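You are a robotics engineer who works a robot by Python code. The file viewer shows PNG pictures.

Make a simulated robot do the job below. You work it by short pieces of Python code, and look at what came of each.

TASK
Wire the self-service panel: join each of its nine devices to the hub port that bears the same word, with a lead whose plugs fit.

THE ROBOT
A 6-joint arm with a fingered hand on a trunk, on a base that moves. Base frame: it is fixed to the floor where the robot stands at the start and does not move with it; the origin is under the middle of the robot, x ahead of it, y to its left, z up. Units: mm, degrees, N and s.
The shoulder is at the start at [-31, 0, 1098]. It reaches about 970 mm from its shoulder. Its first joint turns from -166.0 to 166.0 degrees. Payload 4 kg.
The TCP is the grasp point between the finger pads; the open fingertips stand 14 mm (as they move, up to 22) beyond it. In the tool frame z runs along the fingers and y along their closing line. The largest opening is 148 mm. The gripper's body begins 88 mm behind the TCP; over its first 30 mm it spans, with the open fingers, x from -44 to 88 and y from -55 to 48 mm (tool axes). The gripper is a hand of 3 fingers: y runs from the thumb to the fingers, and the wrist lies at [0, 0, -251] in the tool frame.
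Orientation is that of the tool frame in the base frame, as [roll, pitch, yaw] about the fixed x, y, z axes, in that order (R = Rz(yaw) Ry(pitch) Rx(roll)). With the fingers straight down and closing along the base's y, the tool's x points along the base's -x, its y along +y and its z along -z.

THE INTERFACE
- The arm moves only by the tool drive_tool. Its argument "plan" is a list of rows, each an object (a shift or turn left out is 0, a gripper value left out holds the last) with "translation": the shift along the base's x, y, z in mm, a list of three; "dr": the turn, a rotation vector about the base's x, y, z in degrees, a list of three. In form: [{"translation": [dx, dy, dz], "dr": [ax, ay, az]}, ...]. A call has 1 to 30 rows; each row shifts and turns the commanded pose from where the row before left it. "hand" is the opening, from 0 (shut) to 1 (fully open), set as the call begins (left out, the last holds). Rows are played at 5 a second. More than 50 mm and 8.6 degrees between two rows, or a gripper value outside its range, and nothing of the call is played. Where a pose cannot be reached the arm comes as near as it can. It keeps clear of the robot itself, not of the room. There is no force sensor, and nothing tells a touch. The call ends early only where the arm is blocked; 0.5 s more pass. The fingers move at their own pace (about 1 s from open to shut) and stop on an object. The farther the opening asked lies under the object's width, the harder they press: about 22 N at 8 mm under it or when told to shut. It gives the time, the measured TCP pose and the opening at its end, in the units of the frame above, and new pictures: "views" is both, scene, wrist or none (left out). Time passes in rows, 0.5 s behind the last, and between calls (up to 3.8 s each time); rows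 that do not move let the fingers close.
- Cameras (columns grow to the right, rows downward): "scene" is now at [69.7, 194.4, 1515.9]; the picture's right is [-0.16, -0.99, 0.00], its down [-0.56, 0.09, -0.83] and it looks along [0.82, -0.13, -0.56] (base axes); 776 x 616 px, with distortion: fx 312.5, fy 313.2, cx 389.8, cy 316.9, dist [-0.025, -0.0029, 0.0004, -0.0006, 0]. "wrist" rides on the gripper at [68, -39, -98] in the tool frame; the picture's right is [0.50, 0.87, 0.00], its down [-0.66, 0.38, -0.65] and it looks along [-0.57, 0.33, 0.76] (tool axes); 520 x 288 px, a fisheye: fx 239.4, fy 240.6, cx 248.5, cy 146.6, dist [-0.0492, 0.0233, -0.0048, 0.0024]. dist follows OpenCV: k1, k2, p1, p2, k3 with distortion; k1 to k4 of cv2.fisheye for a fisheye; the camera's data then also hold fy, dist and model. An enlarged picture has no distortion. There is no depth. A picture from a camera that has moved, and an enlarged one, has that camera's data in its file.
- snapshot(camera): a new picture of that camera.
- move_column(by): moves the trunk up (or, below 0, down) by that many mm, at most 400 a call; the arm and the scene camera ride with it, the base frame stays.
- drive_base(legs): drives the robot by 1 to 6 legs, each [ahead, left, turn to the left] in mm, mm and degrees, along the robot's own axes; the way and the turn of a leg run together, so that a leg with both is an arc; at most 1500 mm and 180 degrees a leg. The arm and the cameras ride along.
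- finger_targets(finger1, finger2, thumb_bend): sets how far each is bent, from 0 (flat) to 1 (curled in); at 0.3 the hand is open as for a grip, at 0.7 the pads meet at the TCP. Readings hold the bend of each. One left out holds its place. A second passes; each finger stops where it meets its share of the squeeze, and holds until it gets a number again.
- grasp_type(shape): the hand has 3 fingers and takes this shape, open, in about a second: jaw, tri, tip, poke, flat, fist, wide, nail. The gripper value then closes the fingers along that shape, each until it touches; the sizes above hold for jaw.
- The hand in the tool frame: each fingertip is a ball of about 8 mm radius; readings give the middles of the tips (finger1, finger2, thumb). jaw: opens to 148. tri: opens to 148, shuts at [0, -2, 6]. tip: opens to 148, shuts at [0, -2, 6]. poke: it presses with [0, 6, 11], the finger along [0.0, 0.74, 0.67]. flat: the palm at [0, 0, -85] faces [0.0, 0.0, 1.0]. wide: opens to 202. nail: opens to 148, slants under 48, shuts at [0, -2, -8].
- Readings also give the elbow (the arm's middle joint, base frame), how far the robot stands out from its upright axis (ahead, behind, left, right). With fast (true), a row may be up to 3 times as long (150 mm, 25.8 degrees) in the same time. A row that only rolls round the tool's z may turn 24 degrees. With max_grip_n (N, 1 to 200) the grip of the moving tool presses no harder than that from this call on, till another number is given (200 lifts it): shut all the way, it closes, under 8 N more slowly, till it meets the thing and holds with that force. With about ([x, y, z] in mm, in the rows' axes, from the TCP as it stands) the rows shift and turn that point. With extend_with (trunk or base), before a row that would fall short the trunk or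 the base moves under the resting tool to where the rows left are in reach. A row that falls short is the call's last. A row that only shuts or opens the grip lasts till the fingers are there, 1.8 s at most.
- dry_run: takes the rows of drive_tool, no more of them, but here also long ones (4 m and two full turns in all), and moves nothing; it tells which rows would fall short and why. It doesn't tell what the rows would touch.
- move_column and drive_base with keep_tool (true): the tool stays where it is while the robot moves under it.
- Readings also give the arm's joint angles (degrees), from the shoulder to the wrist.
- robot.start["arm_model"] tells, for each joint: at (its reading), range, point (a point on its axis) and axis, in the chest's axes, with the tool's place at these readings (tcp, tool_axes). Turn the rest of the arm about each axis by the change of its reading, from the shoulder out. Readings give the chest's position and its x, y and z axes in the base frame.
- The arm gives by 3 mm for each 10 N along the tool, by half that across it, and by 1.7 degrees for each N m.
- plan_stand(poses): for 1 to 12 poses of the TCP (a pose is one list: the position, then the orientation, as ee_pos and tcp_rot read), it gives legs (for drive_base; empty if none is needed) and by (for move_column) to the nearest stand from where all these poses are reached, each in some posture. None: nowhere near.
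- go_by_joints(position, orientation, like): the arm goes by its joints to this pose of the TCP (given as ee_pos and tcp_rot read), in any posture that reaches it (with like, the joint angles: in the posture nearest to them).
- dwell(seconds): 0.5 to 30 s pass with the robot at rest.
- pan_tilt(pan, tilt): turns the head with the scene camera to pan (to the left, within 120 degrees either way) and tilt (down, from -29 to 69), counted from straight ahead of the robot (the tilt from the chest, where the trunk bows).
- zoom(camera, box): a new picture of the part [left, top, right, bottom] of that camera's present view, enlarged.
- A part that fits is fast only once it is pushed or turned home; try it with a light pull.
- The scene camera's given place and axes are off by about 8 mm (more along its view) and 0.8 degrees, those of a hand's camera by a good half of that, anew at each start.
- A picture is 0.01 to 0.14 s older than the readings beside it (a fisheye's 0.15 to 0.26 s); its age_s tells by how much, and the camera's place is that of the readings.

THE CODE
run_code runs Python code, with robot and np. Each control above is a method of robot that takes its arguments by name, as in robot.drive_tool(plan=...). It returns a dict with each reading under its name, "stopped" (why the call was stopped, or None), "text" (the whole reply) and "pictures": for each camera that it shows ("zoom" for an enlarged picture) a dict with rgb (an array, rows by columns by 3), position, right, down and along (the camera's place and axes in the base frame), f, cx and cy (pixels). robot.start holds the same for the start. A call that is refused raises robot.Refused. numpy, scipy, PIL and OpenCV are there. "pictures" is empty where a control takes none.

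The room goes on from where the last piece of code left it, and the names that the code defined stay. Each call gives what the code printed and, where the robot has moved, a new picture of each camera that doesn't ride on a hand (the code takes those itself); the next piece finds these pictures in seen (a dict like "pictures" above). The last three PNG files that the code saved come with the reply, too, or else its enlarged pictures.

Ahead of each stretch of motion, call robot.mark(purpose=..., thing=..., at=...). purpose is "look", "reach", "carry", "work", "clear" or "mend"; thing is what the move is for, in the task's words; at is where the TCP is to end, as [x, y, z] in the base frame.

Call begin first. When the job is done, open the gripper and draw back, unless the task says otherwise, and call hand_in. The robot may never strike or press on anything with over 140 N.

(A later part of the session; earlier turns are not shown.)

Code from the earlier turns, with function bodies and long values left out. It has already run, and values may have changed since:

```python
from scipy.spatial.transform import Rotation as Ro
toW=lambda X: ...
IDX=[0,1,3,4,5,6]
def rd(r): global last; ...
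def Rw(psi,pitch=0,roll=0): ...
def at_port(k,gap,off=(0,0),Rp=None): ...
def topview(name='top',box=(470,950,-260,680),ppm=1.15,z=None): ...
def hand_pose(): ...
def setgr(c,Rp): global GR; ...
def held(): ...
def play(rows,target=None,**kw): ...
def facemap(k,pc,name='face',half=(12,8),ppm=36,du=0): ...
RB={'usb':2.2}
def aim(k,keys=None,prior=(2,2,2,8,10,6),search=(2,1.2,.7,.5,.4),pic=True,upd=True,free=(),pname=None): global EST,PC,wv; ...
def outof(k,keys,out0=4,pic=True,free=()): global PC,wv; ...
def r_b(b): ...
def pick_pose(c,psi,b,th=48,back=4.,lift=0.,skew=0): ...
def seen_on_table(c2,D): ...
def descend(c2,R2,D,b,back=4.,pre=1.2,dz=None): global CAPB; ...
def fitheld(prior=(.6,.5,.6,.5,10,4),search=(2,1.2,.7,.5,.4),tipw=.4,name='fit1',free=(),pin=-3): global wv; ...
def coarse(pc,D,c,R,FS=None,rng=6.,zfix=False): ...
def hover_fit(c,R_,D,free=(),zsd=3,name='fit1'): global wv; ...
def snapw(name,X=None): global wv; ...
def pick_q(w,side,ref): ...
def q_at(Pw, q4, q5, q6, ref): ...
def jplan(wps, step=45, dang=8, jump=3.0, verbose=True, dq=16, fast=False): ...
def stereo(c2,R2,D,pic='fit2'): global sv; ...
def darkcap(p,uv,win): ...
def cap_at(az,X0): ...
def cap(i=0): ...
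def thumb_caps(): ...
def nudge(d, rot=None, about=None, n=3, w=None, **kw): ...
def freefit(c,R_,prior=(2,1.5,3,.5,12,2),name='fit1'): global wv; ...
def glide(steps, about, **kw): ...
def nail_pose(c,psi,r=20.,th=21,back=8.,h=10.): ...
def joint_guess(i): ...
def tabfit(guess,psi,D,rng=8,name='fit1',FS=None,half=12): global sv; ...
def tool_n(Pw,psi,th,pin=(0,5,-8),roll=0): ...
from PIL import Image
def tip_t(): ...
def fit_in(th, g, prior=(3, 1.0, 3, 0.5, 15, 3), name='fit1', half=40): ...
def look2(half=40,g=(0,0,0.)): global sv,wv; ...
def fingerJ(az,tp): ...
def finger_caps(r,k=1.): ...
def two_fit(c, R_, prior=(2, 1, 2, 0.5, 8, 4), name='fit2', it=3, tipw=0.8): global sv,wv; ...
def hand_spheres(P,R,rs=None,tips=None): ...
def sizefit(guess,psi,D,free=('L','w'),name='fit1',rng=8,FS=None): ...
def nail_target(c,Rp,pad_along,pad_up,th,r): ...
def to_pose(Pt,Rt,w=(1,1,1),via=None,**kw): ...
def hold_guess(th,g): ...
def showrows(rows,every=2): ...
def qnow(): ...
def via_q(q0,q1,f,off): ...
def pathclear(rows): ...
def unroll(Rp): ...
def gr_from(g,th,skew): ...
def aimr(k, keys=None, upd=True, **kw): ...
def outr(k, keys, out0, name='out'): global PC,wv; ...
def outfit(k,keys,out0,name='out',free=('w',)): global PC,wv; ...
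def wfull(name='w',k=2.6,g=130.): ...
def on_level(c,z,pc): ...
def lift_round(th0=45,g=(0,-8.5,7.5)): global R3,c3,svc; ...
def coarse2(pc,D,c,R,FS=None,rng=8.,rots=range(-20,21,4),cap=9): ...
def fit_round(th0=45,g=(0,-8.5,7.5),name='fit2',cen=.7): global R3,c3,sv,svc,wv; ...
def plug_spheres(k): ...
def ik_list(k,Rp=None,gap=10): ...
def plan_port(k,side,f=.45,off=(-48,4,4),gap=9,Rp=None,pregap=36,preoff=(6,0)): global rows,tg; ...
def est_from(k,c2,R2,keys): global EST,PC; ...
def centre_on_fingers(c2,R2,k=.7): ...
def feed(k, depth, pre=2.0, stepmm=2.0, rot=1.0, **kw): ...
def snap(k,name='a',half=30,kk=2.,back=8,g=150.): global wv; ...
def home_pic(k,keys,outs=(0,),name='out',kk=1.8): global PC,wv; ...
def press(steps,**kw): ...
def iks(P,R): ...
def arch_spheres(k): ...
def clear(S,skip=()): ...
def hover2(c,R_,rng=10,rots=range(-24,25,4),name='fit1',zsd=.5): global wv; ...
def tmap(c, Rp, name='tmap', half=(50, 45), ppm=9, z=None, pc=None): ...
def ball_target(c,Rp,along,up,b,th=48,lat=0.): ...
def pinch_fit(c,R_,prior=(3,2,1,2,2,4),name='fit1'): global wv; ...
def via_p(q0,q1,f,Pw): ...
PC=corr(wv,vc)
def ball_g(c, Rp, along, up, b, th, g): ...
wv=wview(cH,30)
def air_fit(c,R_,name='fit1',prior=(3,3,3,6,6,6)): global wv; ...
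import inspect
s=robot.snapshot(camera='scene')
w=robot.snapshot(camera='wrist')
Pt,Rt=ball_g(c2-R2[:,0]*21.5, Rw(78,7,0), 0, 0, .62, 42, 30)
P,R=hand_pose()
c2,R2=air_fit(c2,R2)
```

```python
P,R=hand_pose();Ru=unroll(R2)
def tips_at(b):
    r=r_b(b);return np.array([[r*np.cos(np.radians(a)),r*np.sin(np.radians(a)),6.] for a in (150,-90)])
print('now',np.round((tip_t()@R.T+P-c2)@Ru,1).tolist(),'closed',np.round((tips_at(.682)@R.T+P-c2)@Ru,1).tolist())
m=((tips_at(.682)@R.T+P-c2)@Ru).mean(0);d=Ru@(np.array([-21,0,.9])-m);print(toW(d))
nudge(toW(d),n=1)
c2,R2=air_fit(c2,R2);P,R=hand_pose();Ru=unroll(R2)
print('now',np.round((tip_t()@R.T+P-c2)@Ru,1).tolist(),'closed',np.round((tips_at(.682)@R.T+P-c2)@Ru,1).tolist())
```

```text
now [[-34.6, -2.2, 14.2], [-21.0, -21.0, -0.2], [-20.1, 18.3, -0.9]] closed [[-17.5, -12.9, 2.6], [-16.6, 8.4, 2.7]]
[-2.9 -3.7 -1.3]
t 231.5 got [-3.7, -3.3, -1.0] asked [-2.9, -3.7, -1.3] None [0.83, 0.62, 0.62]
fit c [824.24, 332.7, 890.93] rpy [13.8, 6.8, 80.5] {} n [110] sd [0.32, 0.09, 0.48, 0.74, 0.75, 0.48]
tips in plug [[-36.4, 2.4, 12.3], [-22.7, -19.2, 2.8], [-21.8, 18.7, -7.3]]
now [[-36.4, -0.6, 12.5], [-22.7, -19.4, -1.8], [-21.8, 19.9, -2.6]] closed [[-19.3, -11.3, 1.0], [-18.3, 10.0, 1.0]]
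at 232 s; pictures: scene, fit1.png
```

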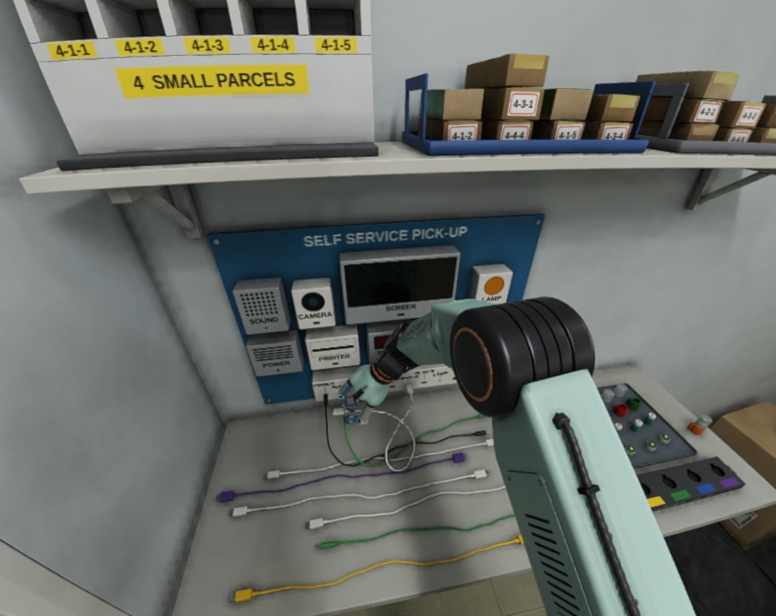

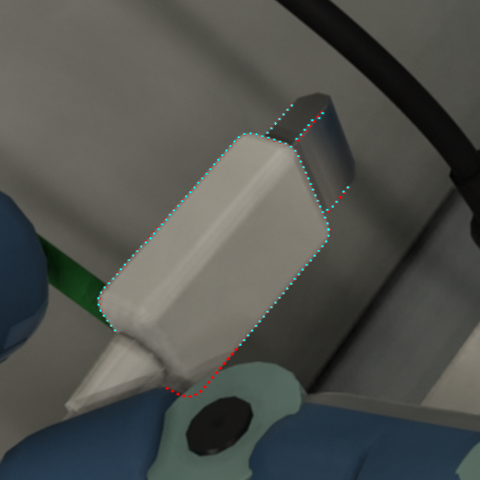

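```python
r=rd(robot.finger_targets(finger2=.692,thumb_bend=.692));print(r['bend'],r['fingertips'],r['stopped'])
c2,R2=air_fit(c2,R2,prior=(4,4,4,10,10,8))
look2(40)
```

```text
[0.83, 0.68, 0.7] [[-10.4, -5.2, -14.3], [-8.0, 5.8, 6.9], [-0.3, -10.5, 7.1]] None
fit c [825.82, 336.63, 893.2] rpy [18.4, 7.4, 80.5] {} n [100] sd [0.97, 0.39, 1.3, 1.4, 1.19, 0.67]
tips in plug [[-40.1, 3.3, 8.7], [-20.7, -8.8, 1.5], [-20.8, 8.0, -5.2]]
at 233 s; pictures: scene, fit1.png, two.png
```

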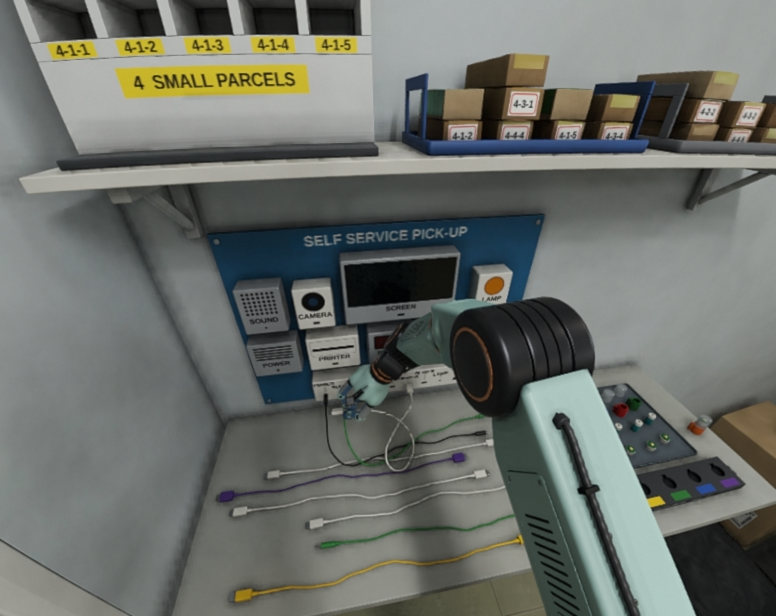

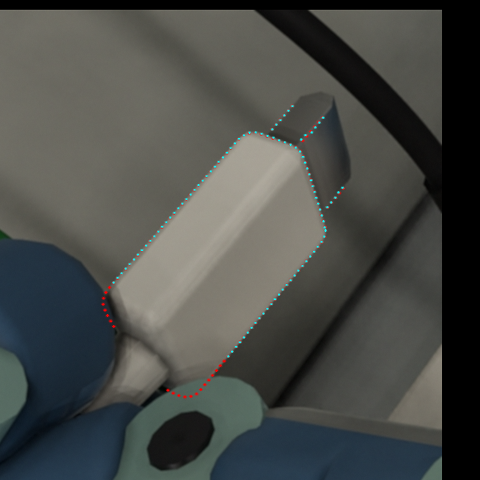

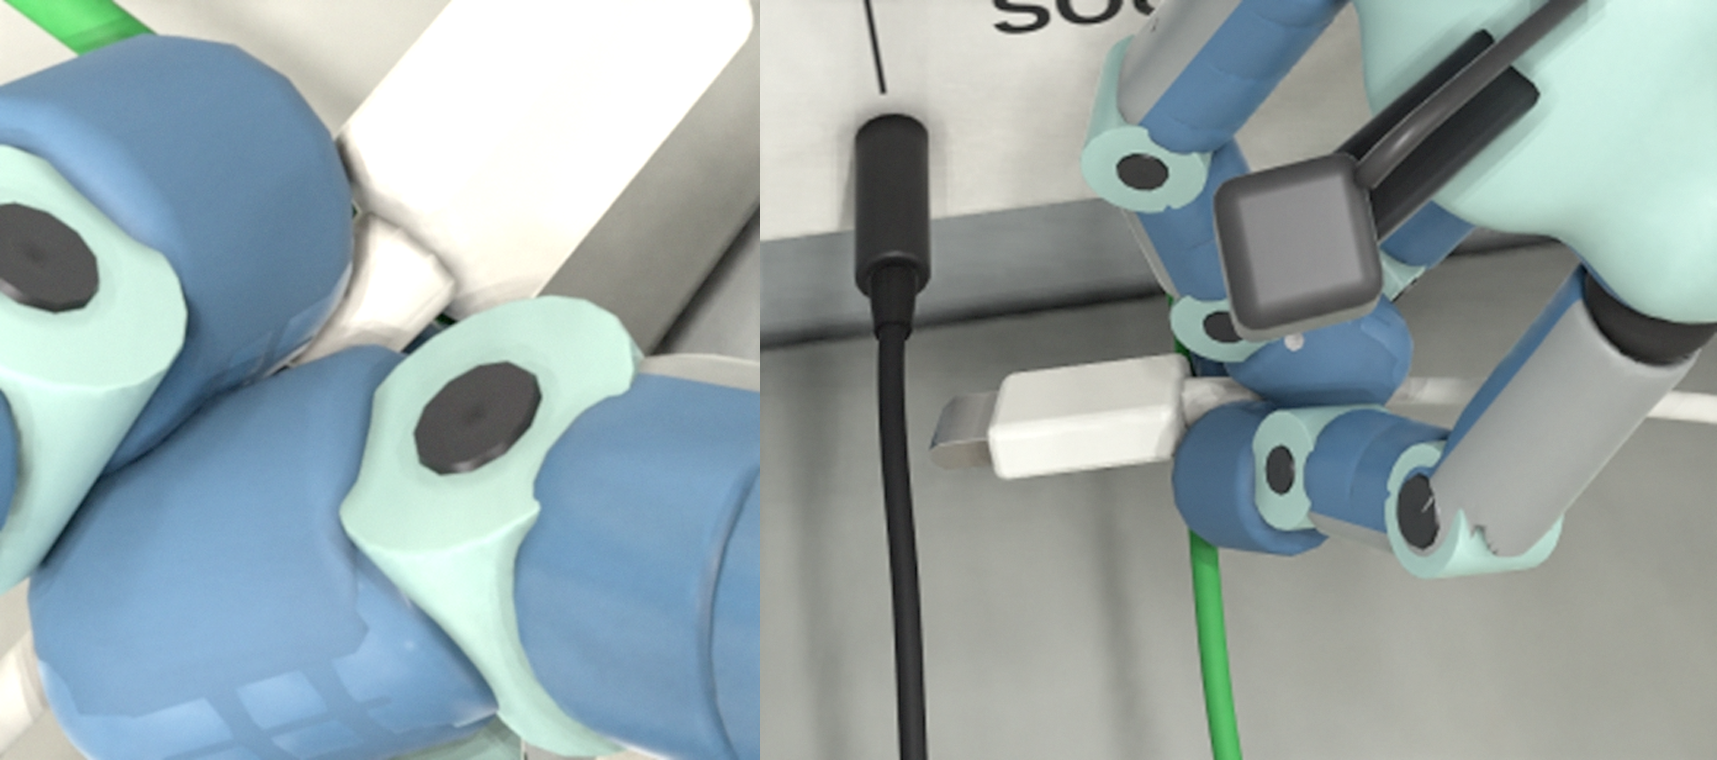

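```python
c3,R3,svc=two_fit(c2,R2)
setgr(c3,R3);RS=(-12,10,10.5)
for gap in (36,9,-7.8):
    P,R=at_port('dPRINTER',gap);print(gap,toW(P),iks(P,R),clear(hand_spheres(P,R,tips=tip_t())))
print(np.round(qnow()[IDX]))
topview('top',box=(640,950,-100,450),ppm=2.2);pass
```

```text
fit c [826.06, 336.8, 892.85] rpy [18.0, 7.8, 80.7] {} n [102, 109] sd [0.18, 0.07, 0.24, 0.69, 0.31, 0.49]
in tool: centre [10.49, 5.48, 19.94] th_eff 115.8 skew 41.4 scene slid [-0.6, -0.9, -0.5]
tips in plug [[-40.4, 3.5, 8.7], [-20.9, -8.5, 1.5], [-21.0, 8.3, -5.0]]
36 [ 808.2  334.  1000. ] [[-35, 27, 99, -74, 43, 147], [-35, 27, 99, 106, -43, -33]] {'hub': 80.7, 'low': 67.7, 'up': 81.7, 'wall': 116.2, 'shelf': 230.6, 'table': 199.9, 'lwall': 215.6, 'tray': 538.5, 'plugs': 93.8, 'arch': 96.1}
9 [ 835.2  334.  1000. ] [[-34, 30, 94, -72, 43, 143], [-34, 30, 94, 108, -43, -37]] {'hub': 58.3, 'low': 40.7, 'up': 60.2, 'wall': 89.2, 'shelf': 222.2, 'table': 199.9, 'lwall': 215.6, 'tray': 538.5, 'plugs': 88.6, 'arch': 99.3}
-7.8 [ 852.  334. 1000.] [[-33, 32, 91, -71, 43, 140], [-33, 32, 91, 109, -43, -40]] {'hub': 46.5, 'low': 23.9, 'up': 48.9, 'wall': 72.4, 'shelf': 218.3, 'table': 199.9, 'lwall': 215.6, 'tray': 538.5, 'plugs': 85.9, 'arch': 103.5}
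[ -7.  40.  85.  48.  45. -45.]
at 233 s; pictures: fit2.png, top.png
```

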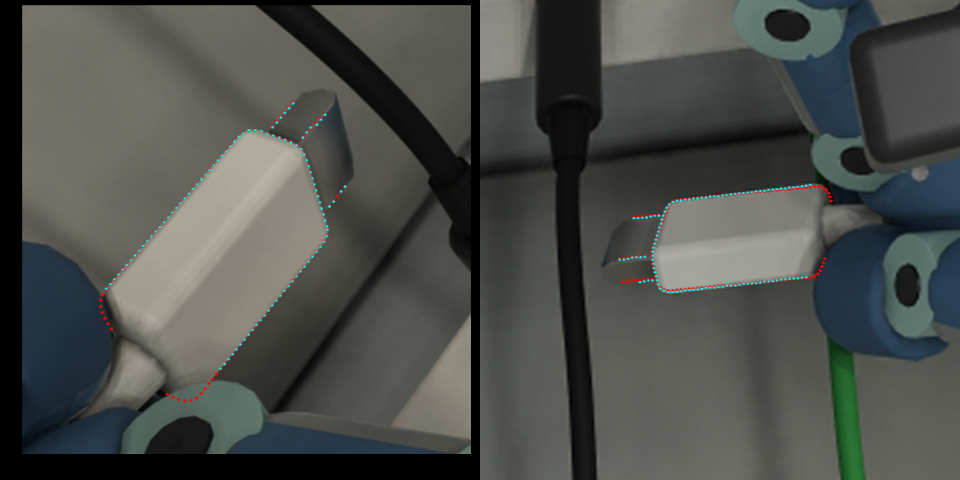

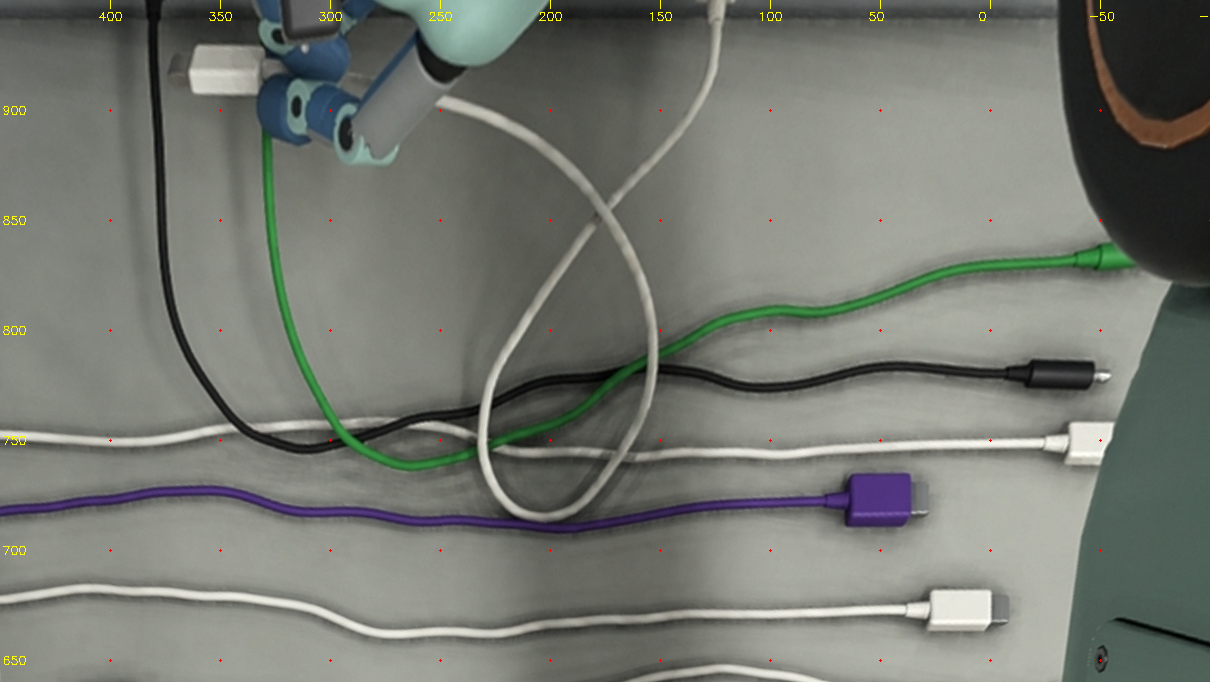

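```python
print(plan_port('dPRINTER',-1,f=.45,off=(-30,0,14),gap=12,pregap=38,preoff=(4,0)))
```

```text
rows 14 max 29 7.2 clear {'hub': 21.0, 'low': 3.9, 'plugs': 2.3, 'arch': 3.4} q [[-7, 40, 85, 48, 45, -45], [-21, 30, 97, 74, 5, -39], [-36, 27, 99, 106, -44, -33], [-34, 30, 95, 107, -43, -37]]
path [[822, 317, 903], [836, 351, 929], [850, 378, 959], [859, 390, 979], [868, 374, 989], [855, 363, 998], [823, 345, 1003], [832, 334, 1000]]
dry: every row is in reach
[([837, 371, 900], [16, 7, 77]), ([864, 406, 936], [11, 3, 64]), ([885, 418, 964], [8, 0, 50]), ([904, 402, 977], [3, -1, 40]), ([904, 387, 990], [2, -2, 26]), ([885, 361, 997], [1, -2, 12]), ([857, 334, 993], [0, 0, 0]), ([876, 331, 994], [0, 0, 0])]
{'hub': 21.0, 'low': 3.9, 'up': 47.5, 'wall': 52.4, 'shelf': 223.1, 'table': 110.1, 'lwall': 206.6, 'tray': 432.4, 'plugs': 1.8, 'arch': 5.4}
1.8
at 233 s; pictures: scene
```

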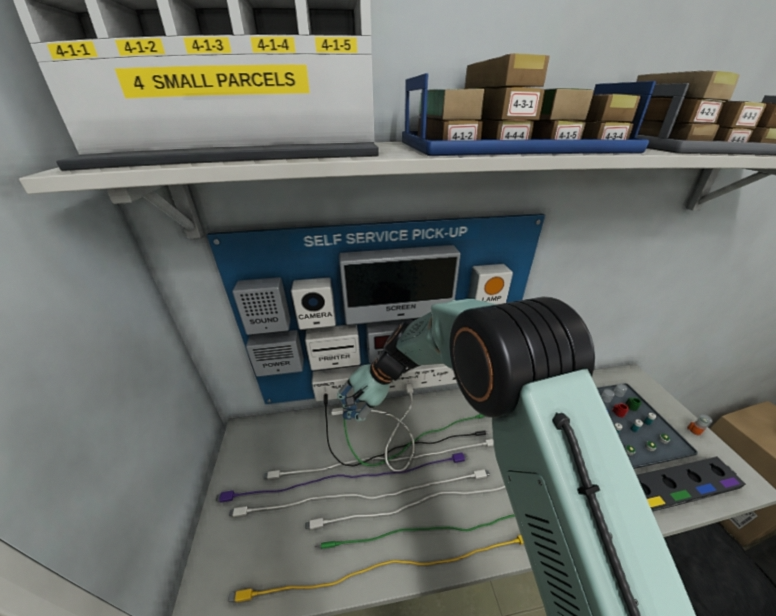

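```python
tg=at_port('dPRINTER',12);pre=at_port('dPRINTER',38,off=(4,0));q0=qnow();q1=pick_q(pre,-1,q0)
rows=jplan([via_p(q0,q1,.12,(818,318,928)),via_p(q0,q1,.5,(800,326,975)),q1,(*tg,-1)]);showrows(rows,1);print(pathclear(rows))
```

```text
rows 13 max 22 7.9 clear {'hub': 24.6, 'low': 37.3, 'plugs': 2.3, 'arch': 3.4} q [[-7, 40, 85, 48, 45, -45], [-8, 33, 94, 55, 34, -43], [-20, 21, 111, 77, 0, -39], [-36, 27, 99, 106, -44, -33], [-34, 30, 95, 107, -43, -37]]
path [[822, 317, 903], [818, 318, 928], [806, 327, 956], [796, 333, 974], [812, 321, 983], [812, 324, 994], [811, 339, 1000]]
dry: every row is in reach
[([830, 358, 900], [17, 7, 77]), ([834, 358, 916], [15, 7, 70]), ([835, 360, 932], [13, 6, 63]), ([831, 362, 946], [12, 5, 56]), ([828, 363, 957], [10, 5, 48]), ([830, 361, 964], [9, 4, 41]), ([842, 344, 968], [5, 4, 38]), ([851, 341, 975], [3, 3, 30]), ([856, 337, 981], [2, 2, 22]), ([855, 332, 988], [0, 1, 15]), ([850, 329, 993], [-1, 0, 7]), ([855, 336, 993], [0, 0, 0]), ([876, 331, 994], [0, 0, 0])]
{'hub': 26.4, 'low': 40.0, 'up': 49.1, 'wall': 74.9, 'shelf': 223.1, 'table': 110.2, 'lwall': 210.8, 'tray': 429.5, 'plugs': 4.9, 'arch': 6.2}
at 233 s; pictures: scene
```

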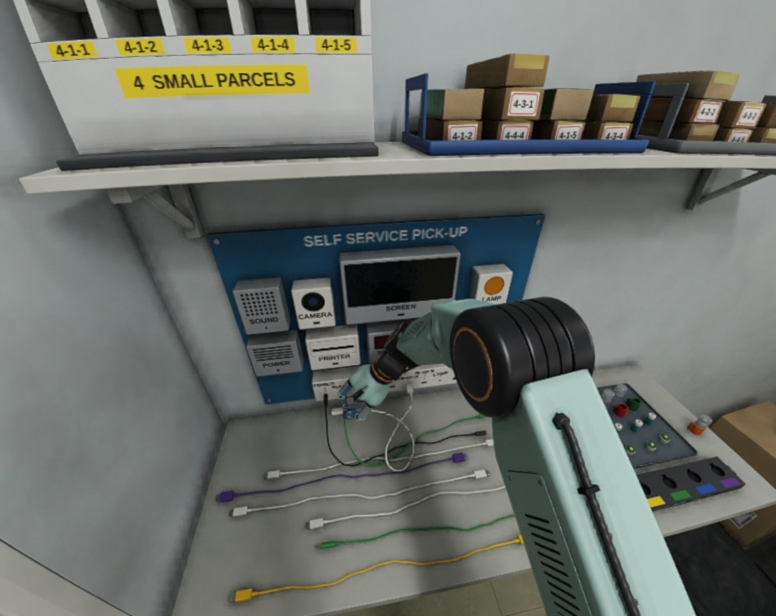

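```python
robot.mark(purpose='carry',thing='white lead, free plug to the PRINTER device',at=tg[0].round().tolist())
play(rows[:2]);rest=rows[2:]
c,R_=held();c2,R2=air_fit(c,R_,prior=(3,3,3,10,10,8));print('change',np.round(R_.T@(c2-c),1),np.round(np.degrees(Ro.from_matrix(R_.T@R2).as_rotvec()),1))
```

```text
t 233.7 at [817.8 318.5 928.7] q [ -8.  33.  94.  55.  34. -44.] bend [0.83, 0.69, 0.7]
fit c [825.78, 338.2, 921.14] rpy [4.6, 2.9, 71.3] {} n [106] sd [0.62, 0.14, 0.7, 1.33, 1.08, 0.76]
tips in plug [[-40.1, 2.5, 9.3], [-22.3, -8.8, -0.2], [-21.3, 7.9, -3.1]]
change [0.3 1.2 2.3] [-10.4  -3.6   2.2]
at 234 s; pictures: scene, fit1.png
```

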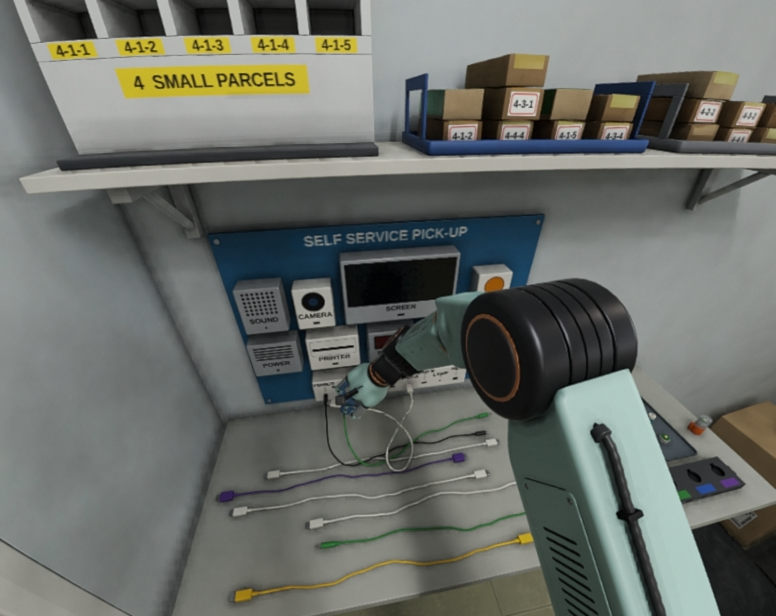

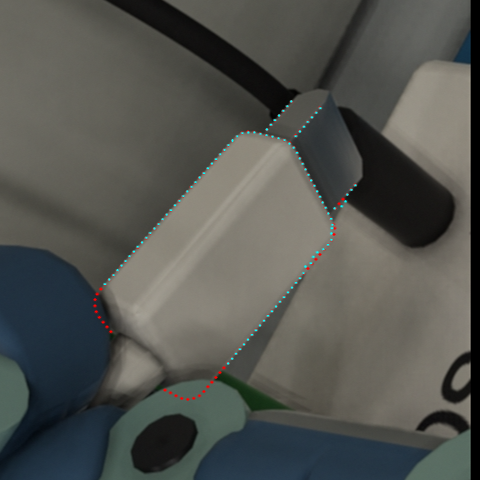

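```python
setgr(c2,R2)
tg=at_port('dPRINTER',13);pre=at_port('dPRINTER',38,off=(4,0));q0=qnow();q1=pick_q(pre,-1,q0)
f=q0[5]/(q0[5]-q1[5])
rows=jplan([via_p(q0,q1,f,(800,326,975)),q1,(*tg,-1)]);showrows(rows,1);pc_=pathclear(rows);print(pc_)
assert min(pc_.values())>15
play(rows,tg)
c,R_=held();c2,R2=air_fit(c,R_,prior=(3,3,3,20,10,10));print('change',np.round(R_.T@(c2-c),1),np.round(np.degrees(Ro.from_matrix(R_.T@R2).as_rotvec()),1))
wfull()
```

```text
rows 12 max 21 7.4 clear {'hub': 39.6, 'plugs': 25.9, 'arch': 27.5} q [[-9, 33, 95, 55, 34, -44], [-20, 21, 111, 84, 0, -40], [-32, 25, 99, 115, -36, -36], [-31, 27, 95, 118, -35, -41]]
path [[818, 318, 929], [801, 329, 950], [796, 333, 970], [805, 319, 976], [810, 320, 986], [804, 326, 996], [831, 333, 999]]
dry: every row is in reach
[([828, 363, 929], [4, 2, 68]), ([824, 367, 944], [3, 1, 60]), ([825, 366, 956], [3, 0, 53]), ([828, 364, 965], [2, -1, 46]), ([832, 360, 970], [3, -1, 38]), ([841, 343, 971], [-2, 0, 35]), ([848, 339, 976], [-2, -1, 28]), ([851, 334, 981], [-2, -1, 20]), ([851, 330, 986], [-3, -1, 13]), ([848, 329, 991], [-2, -1, 6]), ([855, 336, 994], [0, 0, 0]), ([875, 331, 994], [0, 0, 0])]
{'hub': 43.5, 'low': 41.2, 'up': 59.9, 'wall': 89.7, 'shelf': 201.8, 'table': 135.1, 'lwall': 227.0, 'tray': 452.7, 'plugs': 28.6, 'arch': 30.1}
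t 236.7 at [832.5 331.8 998.8] err [ 1.2 -1.1 -0.5] [0.05, 0.01, -0.1] q [-30.  27.  95. 118. -35. -41.] bend [0.83, 0.69, 0.7]
fit c [855.69, 330.07, 992.92] rpy [-4.9, -1.2, -0.6] {} n [99] sd [0.44, 0.77, 0.77, 1.92, 1.55, 1.18]
tips in plug [[-41.0, 1.8, 9.8], [-22.5, -7.7, -1.3], [-22.5, 8.5, -2.5]]
change [ 1.1 -0.4  0.6] [-5.  -1.2 -0.5]
at 237 s; pictures: scene, fit1.png, w.png
```

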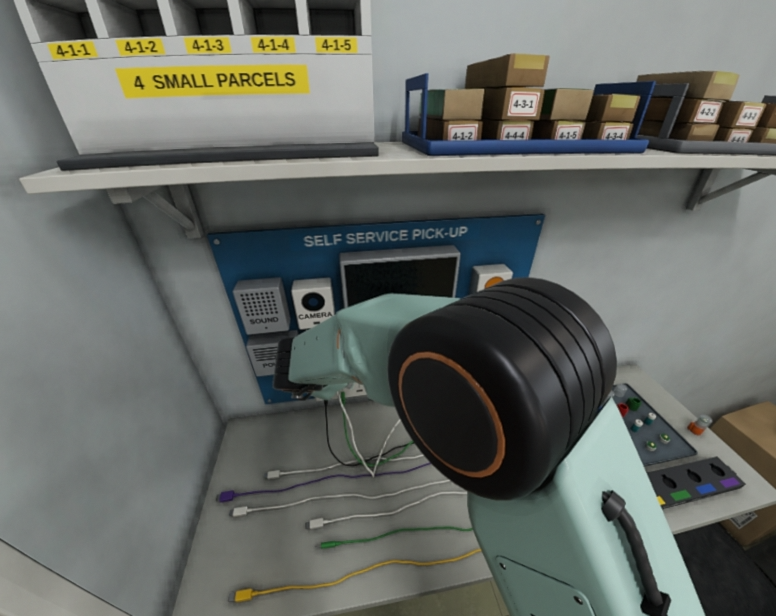

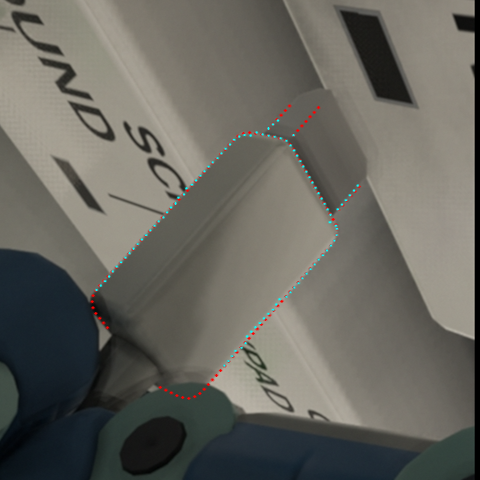

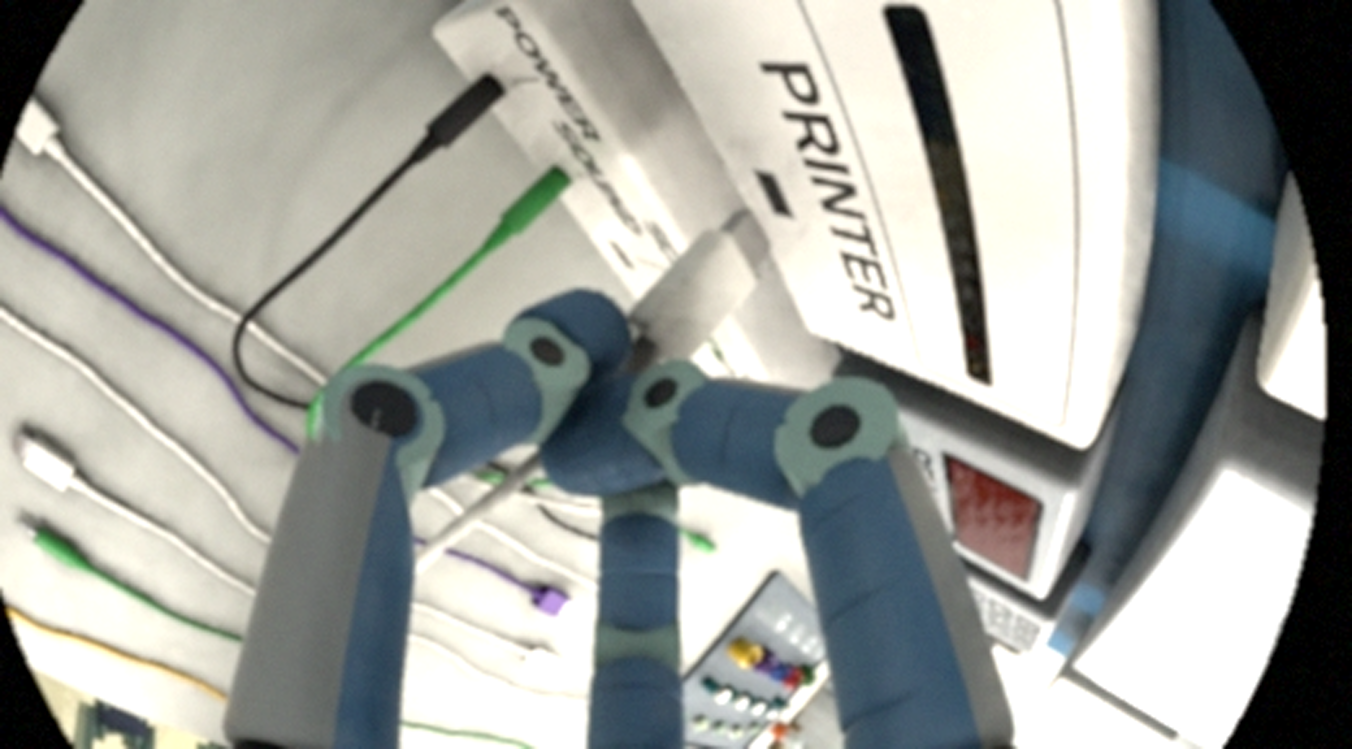

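```python
setgr(c2,R2)
aim('dPRINTER',pname='pf');snap('dPRINTER',half=26,kk=2.)
print(wv['rgb'].shape)
```

```text
ports [('dPRINTER', 44)] corr [1.06, -0.02, -0.33, -0.03, 0.2, 0.13] bias -0.18 rms 0.39
tips in plug [[-40.8, 2.1, 10.1], [-22.5, -7.6, -1.1]] change [-0.1, 0.1, 0.1] [0.5, -0.5, 0.5]
tip - port [-9.09, -3.1, -0.21] rpy [-4.5, -1.9, -0.0]
(520, 520, 3)
at 237 s; pictures: pf.png, aim.png, a.png
```

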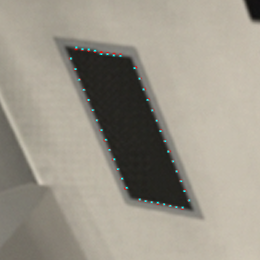

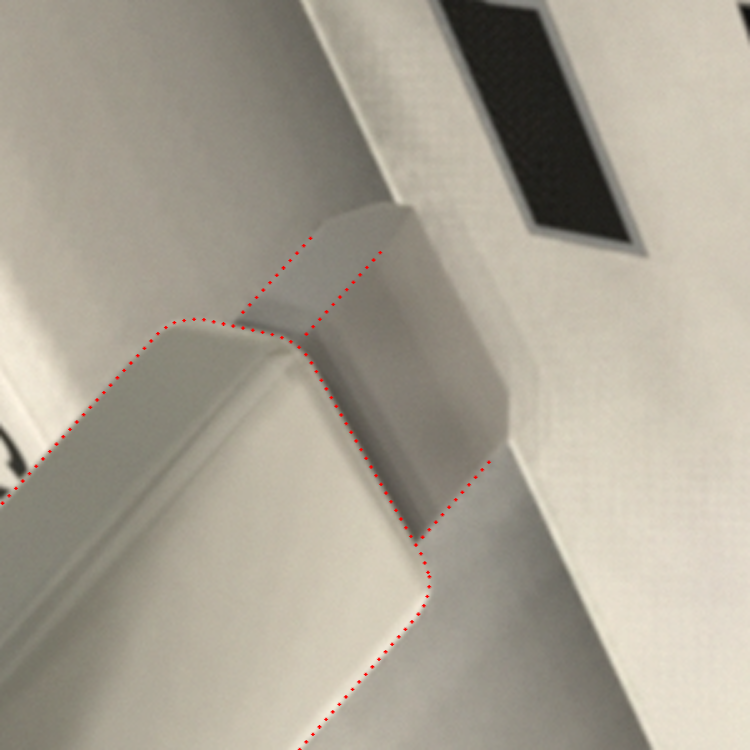

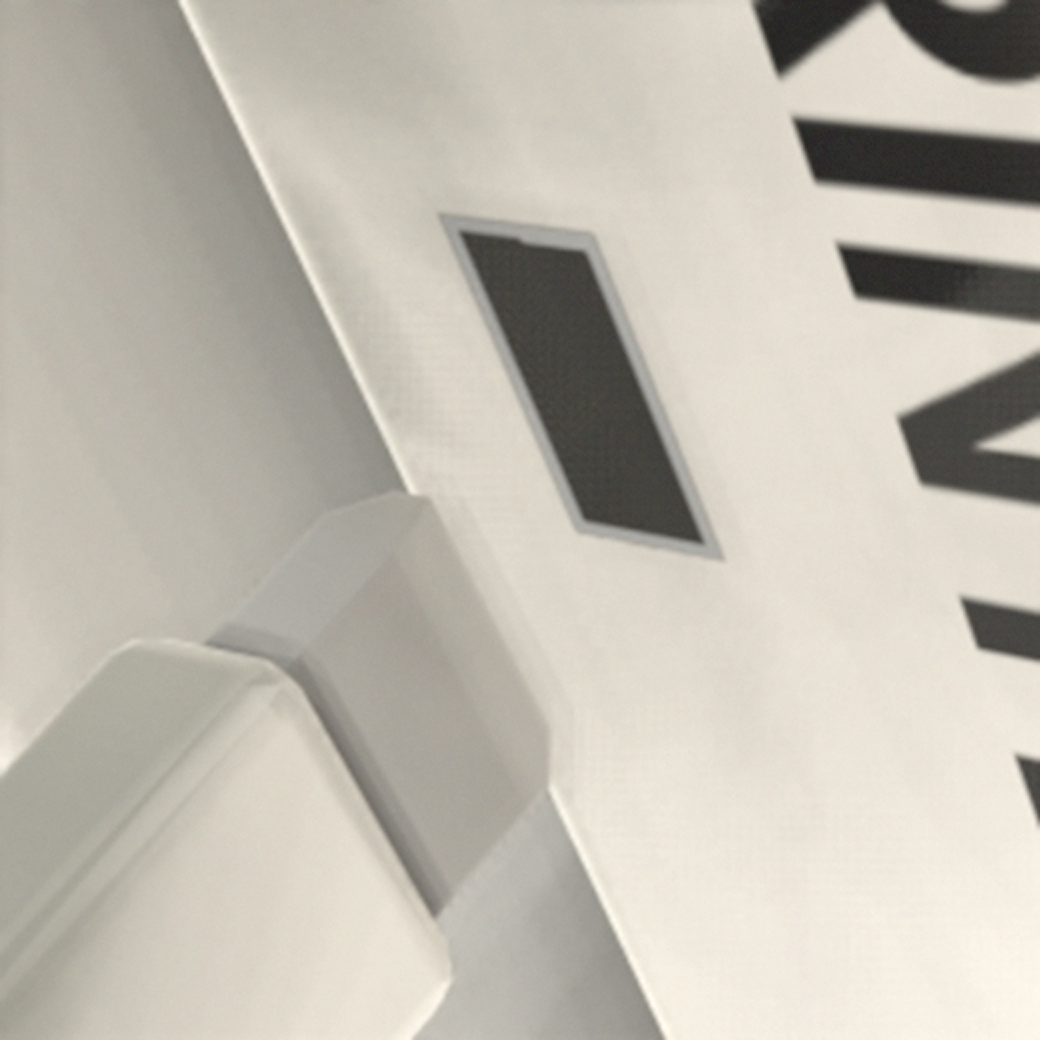

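```python
RB['usb']=1.6
aim('dPRINTER',pic=False)
robot.mark(purpose='work',thing='white plug into the PRINTER device port',at=at_port('dPRINTER',-7.8)[0].round().tolist())
feed('dPRINTER',-2.5,pre=2.5)
aim('dPRINTER',pname='pf');facemap('dPRINTER',PC)
```

```text
ports [('dPRINTER', 44)] corr [1.09, -0.03, -0.32, -0.03, 0.19, 0.13] bias -0.19 rms 0.39
tips in plug [[-40.7, 2.1, 10.0], [-22.4, -7.7, -1.2]] change [-0.1, 0.1, 0.1] [0.2, -0.0, 0.0]
tip - port [-9.38, -2.68, 0.24] rpy [-4.4, -1.9, 0.0]
t 237.5 asked [7.1, 2.2, 1.4] [4.4, 1.9, 0.0] got [7.0, 1.8, 2.3] None [[-10.4, -5.2, -14.3], [-7.3, 5.6, 6.4], [-0.1, -8.9, 6.2]]
ports [('dPRINTER', 30)] corr [0.29, -0.58, -0.29, 0.14, 0.11, -0.02] bias -0.04 rms 0.42
tips in plug [[-40.7, 1.9, 9.7], [-22.4, -7.8, -1.4]] change [-0.0, 0.0, 0.1] [-0.3, 0.2, -0.2]
tip - port [-2.54, 0.64, -0.06] rpy [0.0, 0.2, -0.0]
at 238 s; pictures: scene, pf.png, aim.png, face.png
```

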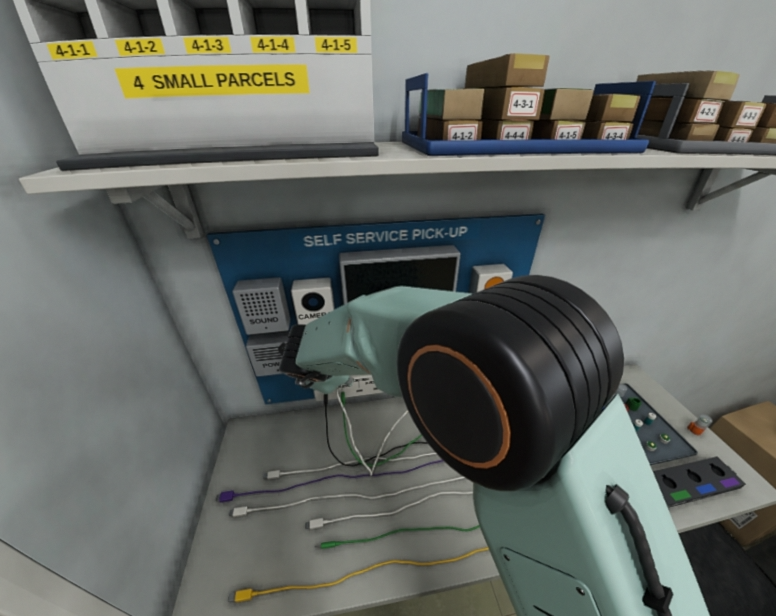

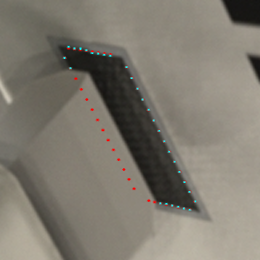

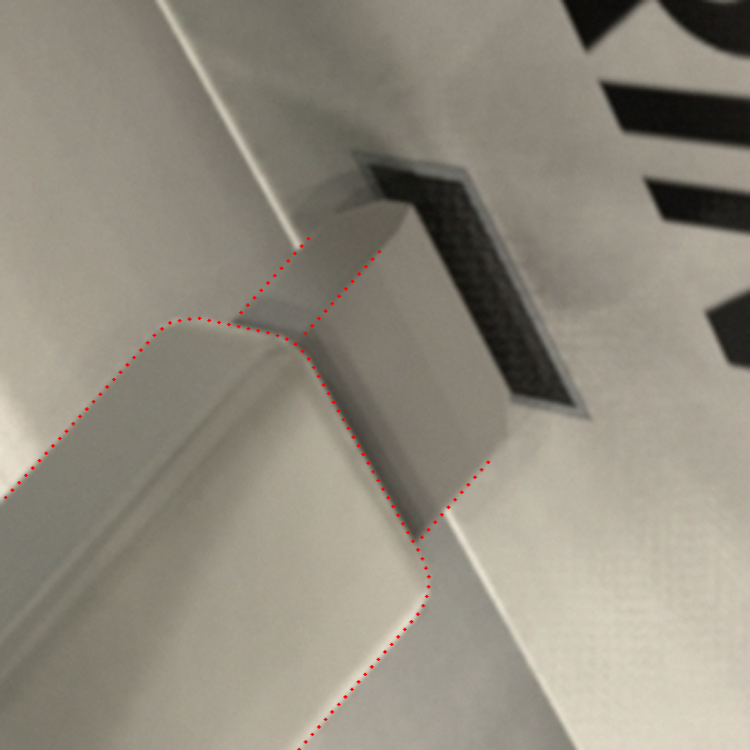

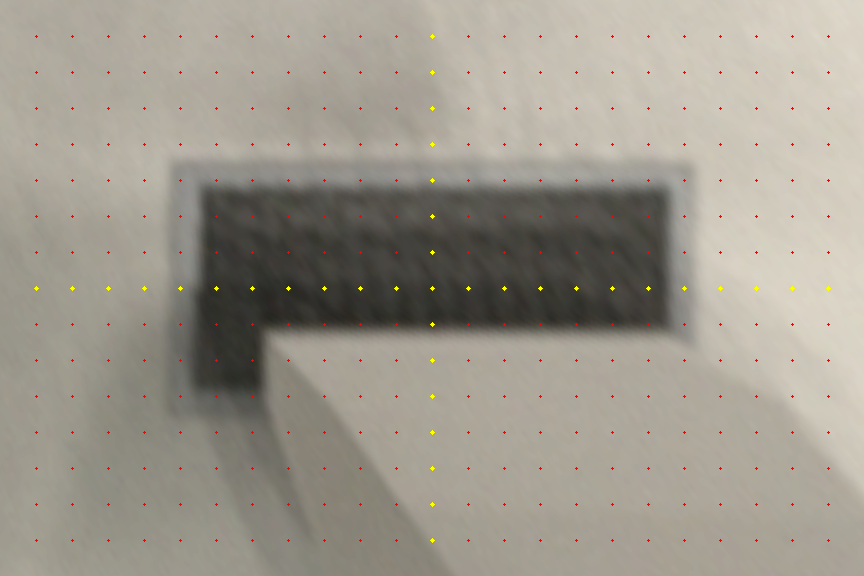

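```python
press([(0.8,-0.7,0),(1.6,0,0),(1.6,0,0),(1.2,0,0)])
aim('dPRINTER',pname=None,upd=False);facemap('dPRINTER',PC)
```

```text
t 238.8 asked [5.2, -0.7, 0.0] got [3.8, 0.0, -0.1] None [[-10.4, -5.2, -14.3], [-7.3, 5.6, 6.4], [-0.1, -8.9, 6.2]]
ports [('dPRINTER', 2)] corr [0.93, -0.29, -0.26, 0.1, 0.3, 0.04] bias -0.03 rms 0.12
tips in plug [[-40.9, 1.5, 9.0], [-21.9, -7.8, -1.3]] change [-0.3, -0.4, -1.2] [-0.1, 2.6, -1.1]
tip - port [1.34, -0.99, -1.64] rpy [-0.2, 2.7, -1.2]
at 239 s; pictures: scene, aim.png, face.png
```

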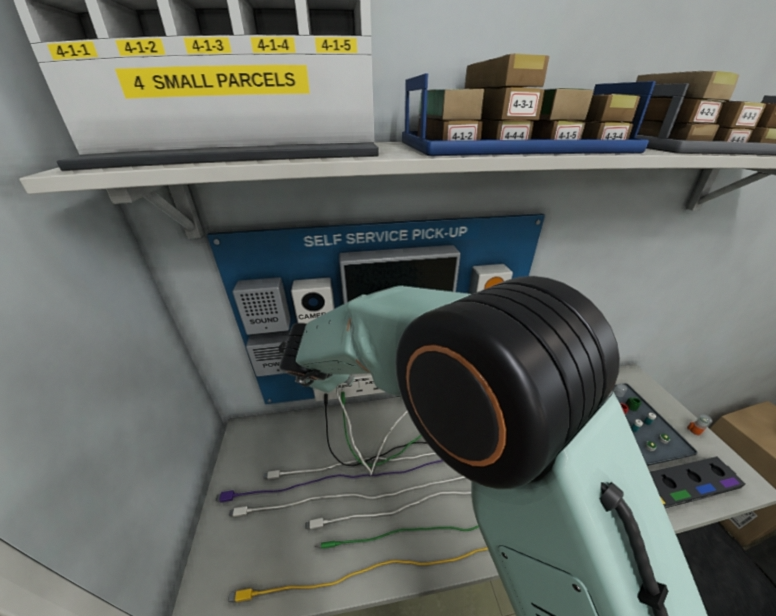

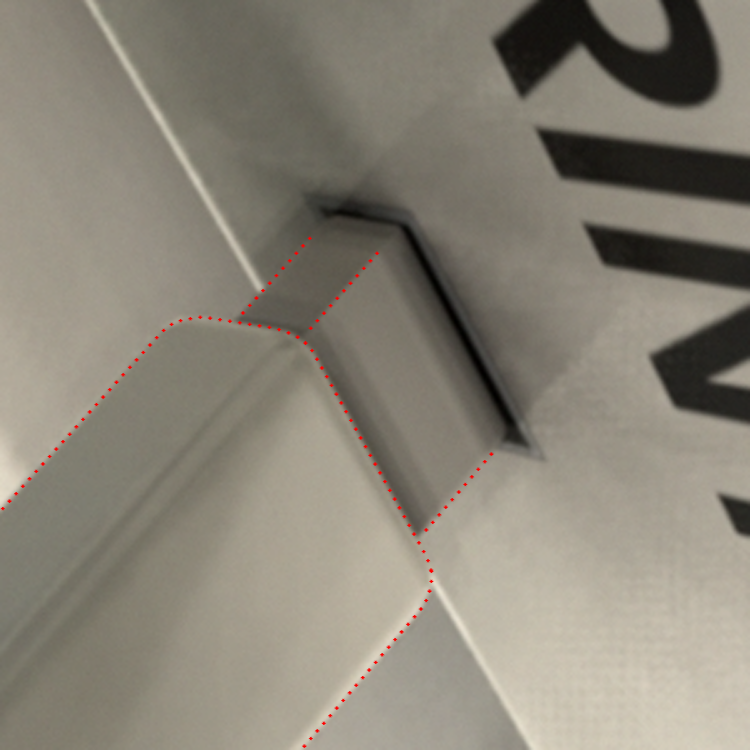

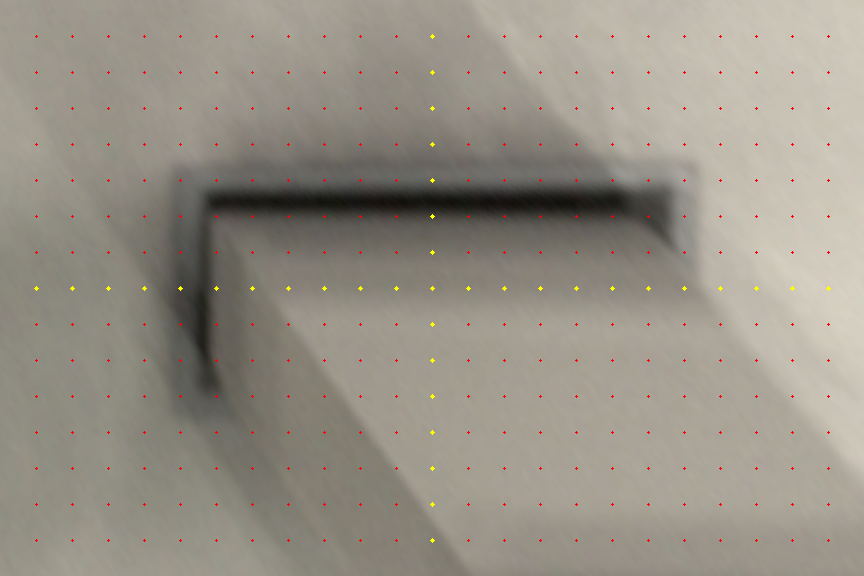

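```python
press([(1.2,-0.4,-.7),(2,-.2,-.5),(2,0,0),(1.8,0,0)])
aim('dPRINTER',pname=None,upd=False);facemap('dPRINTER',PC,half=(14,10),ppm=30)
```

```text
t 240.0 asked [7.0, -0.6, -1.2] got [6.4, -0.5, -1.5] None [[-10.4, -5.2, -14.3], [-10.3, 4.7, 6.0], [0.0, -12.0, 6.4]]
ports [('dPRINTER', 0)] corr [-0.0, 0.0, -0.0, 0.0, 0.0, 0.0] bias 0.0 rms 0.0
tips in plug [[-40.2, 3.0, 13.4], [-26.1, -8.5, -0.1]] change [0.6, 0.8, 0.0] [3.3, -5.5, 1.8]
tip - port [7.17, 1.08, 0.09] rpy [3.1, -5.1, 1.5]
at 240 s; pictures: scene, aim.png, face.png
```

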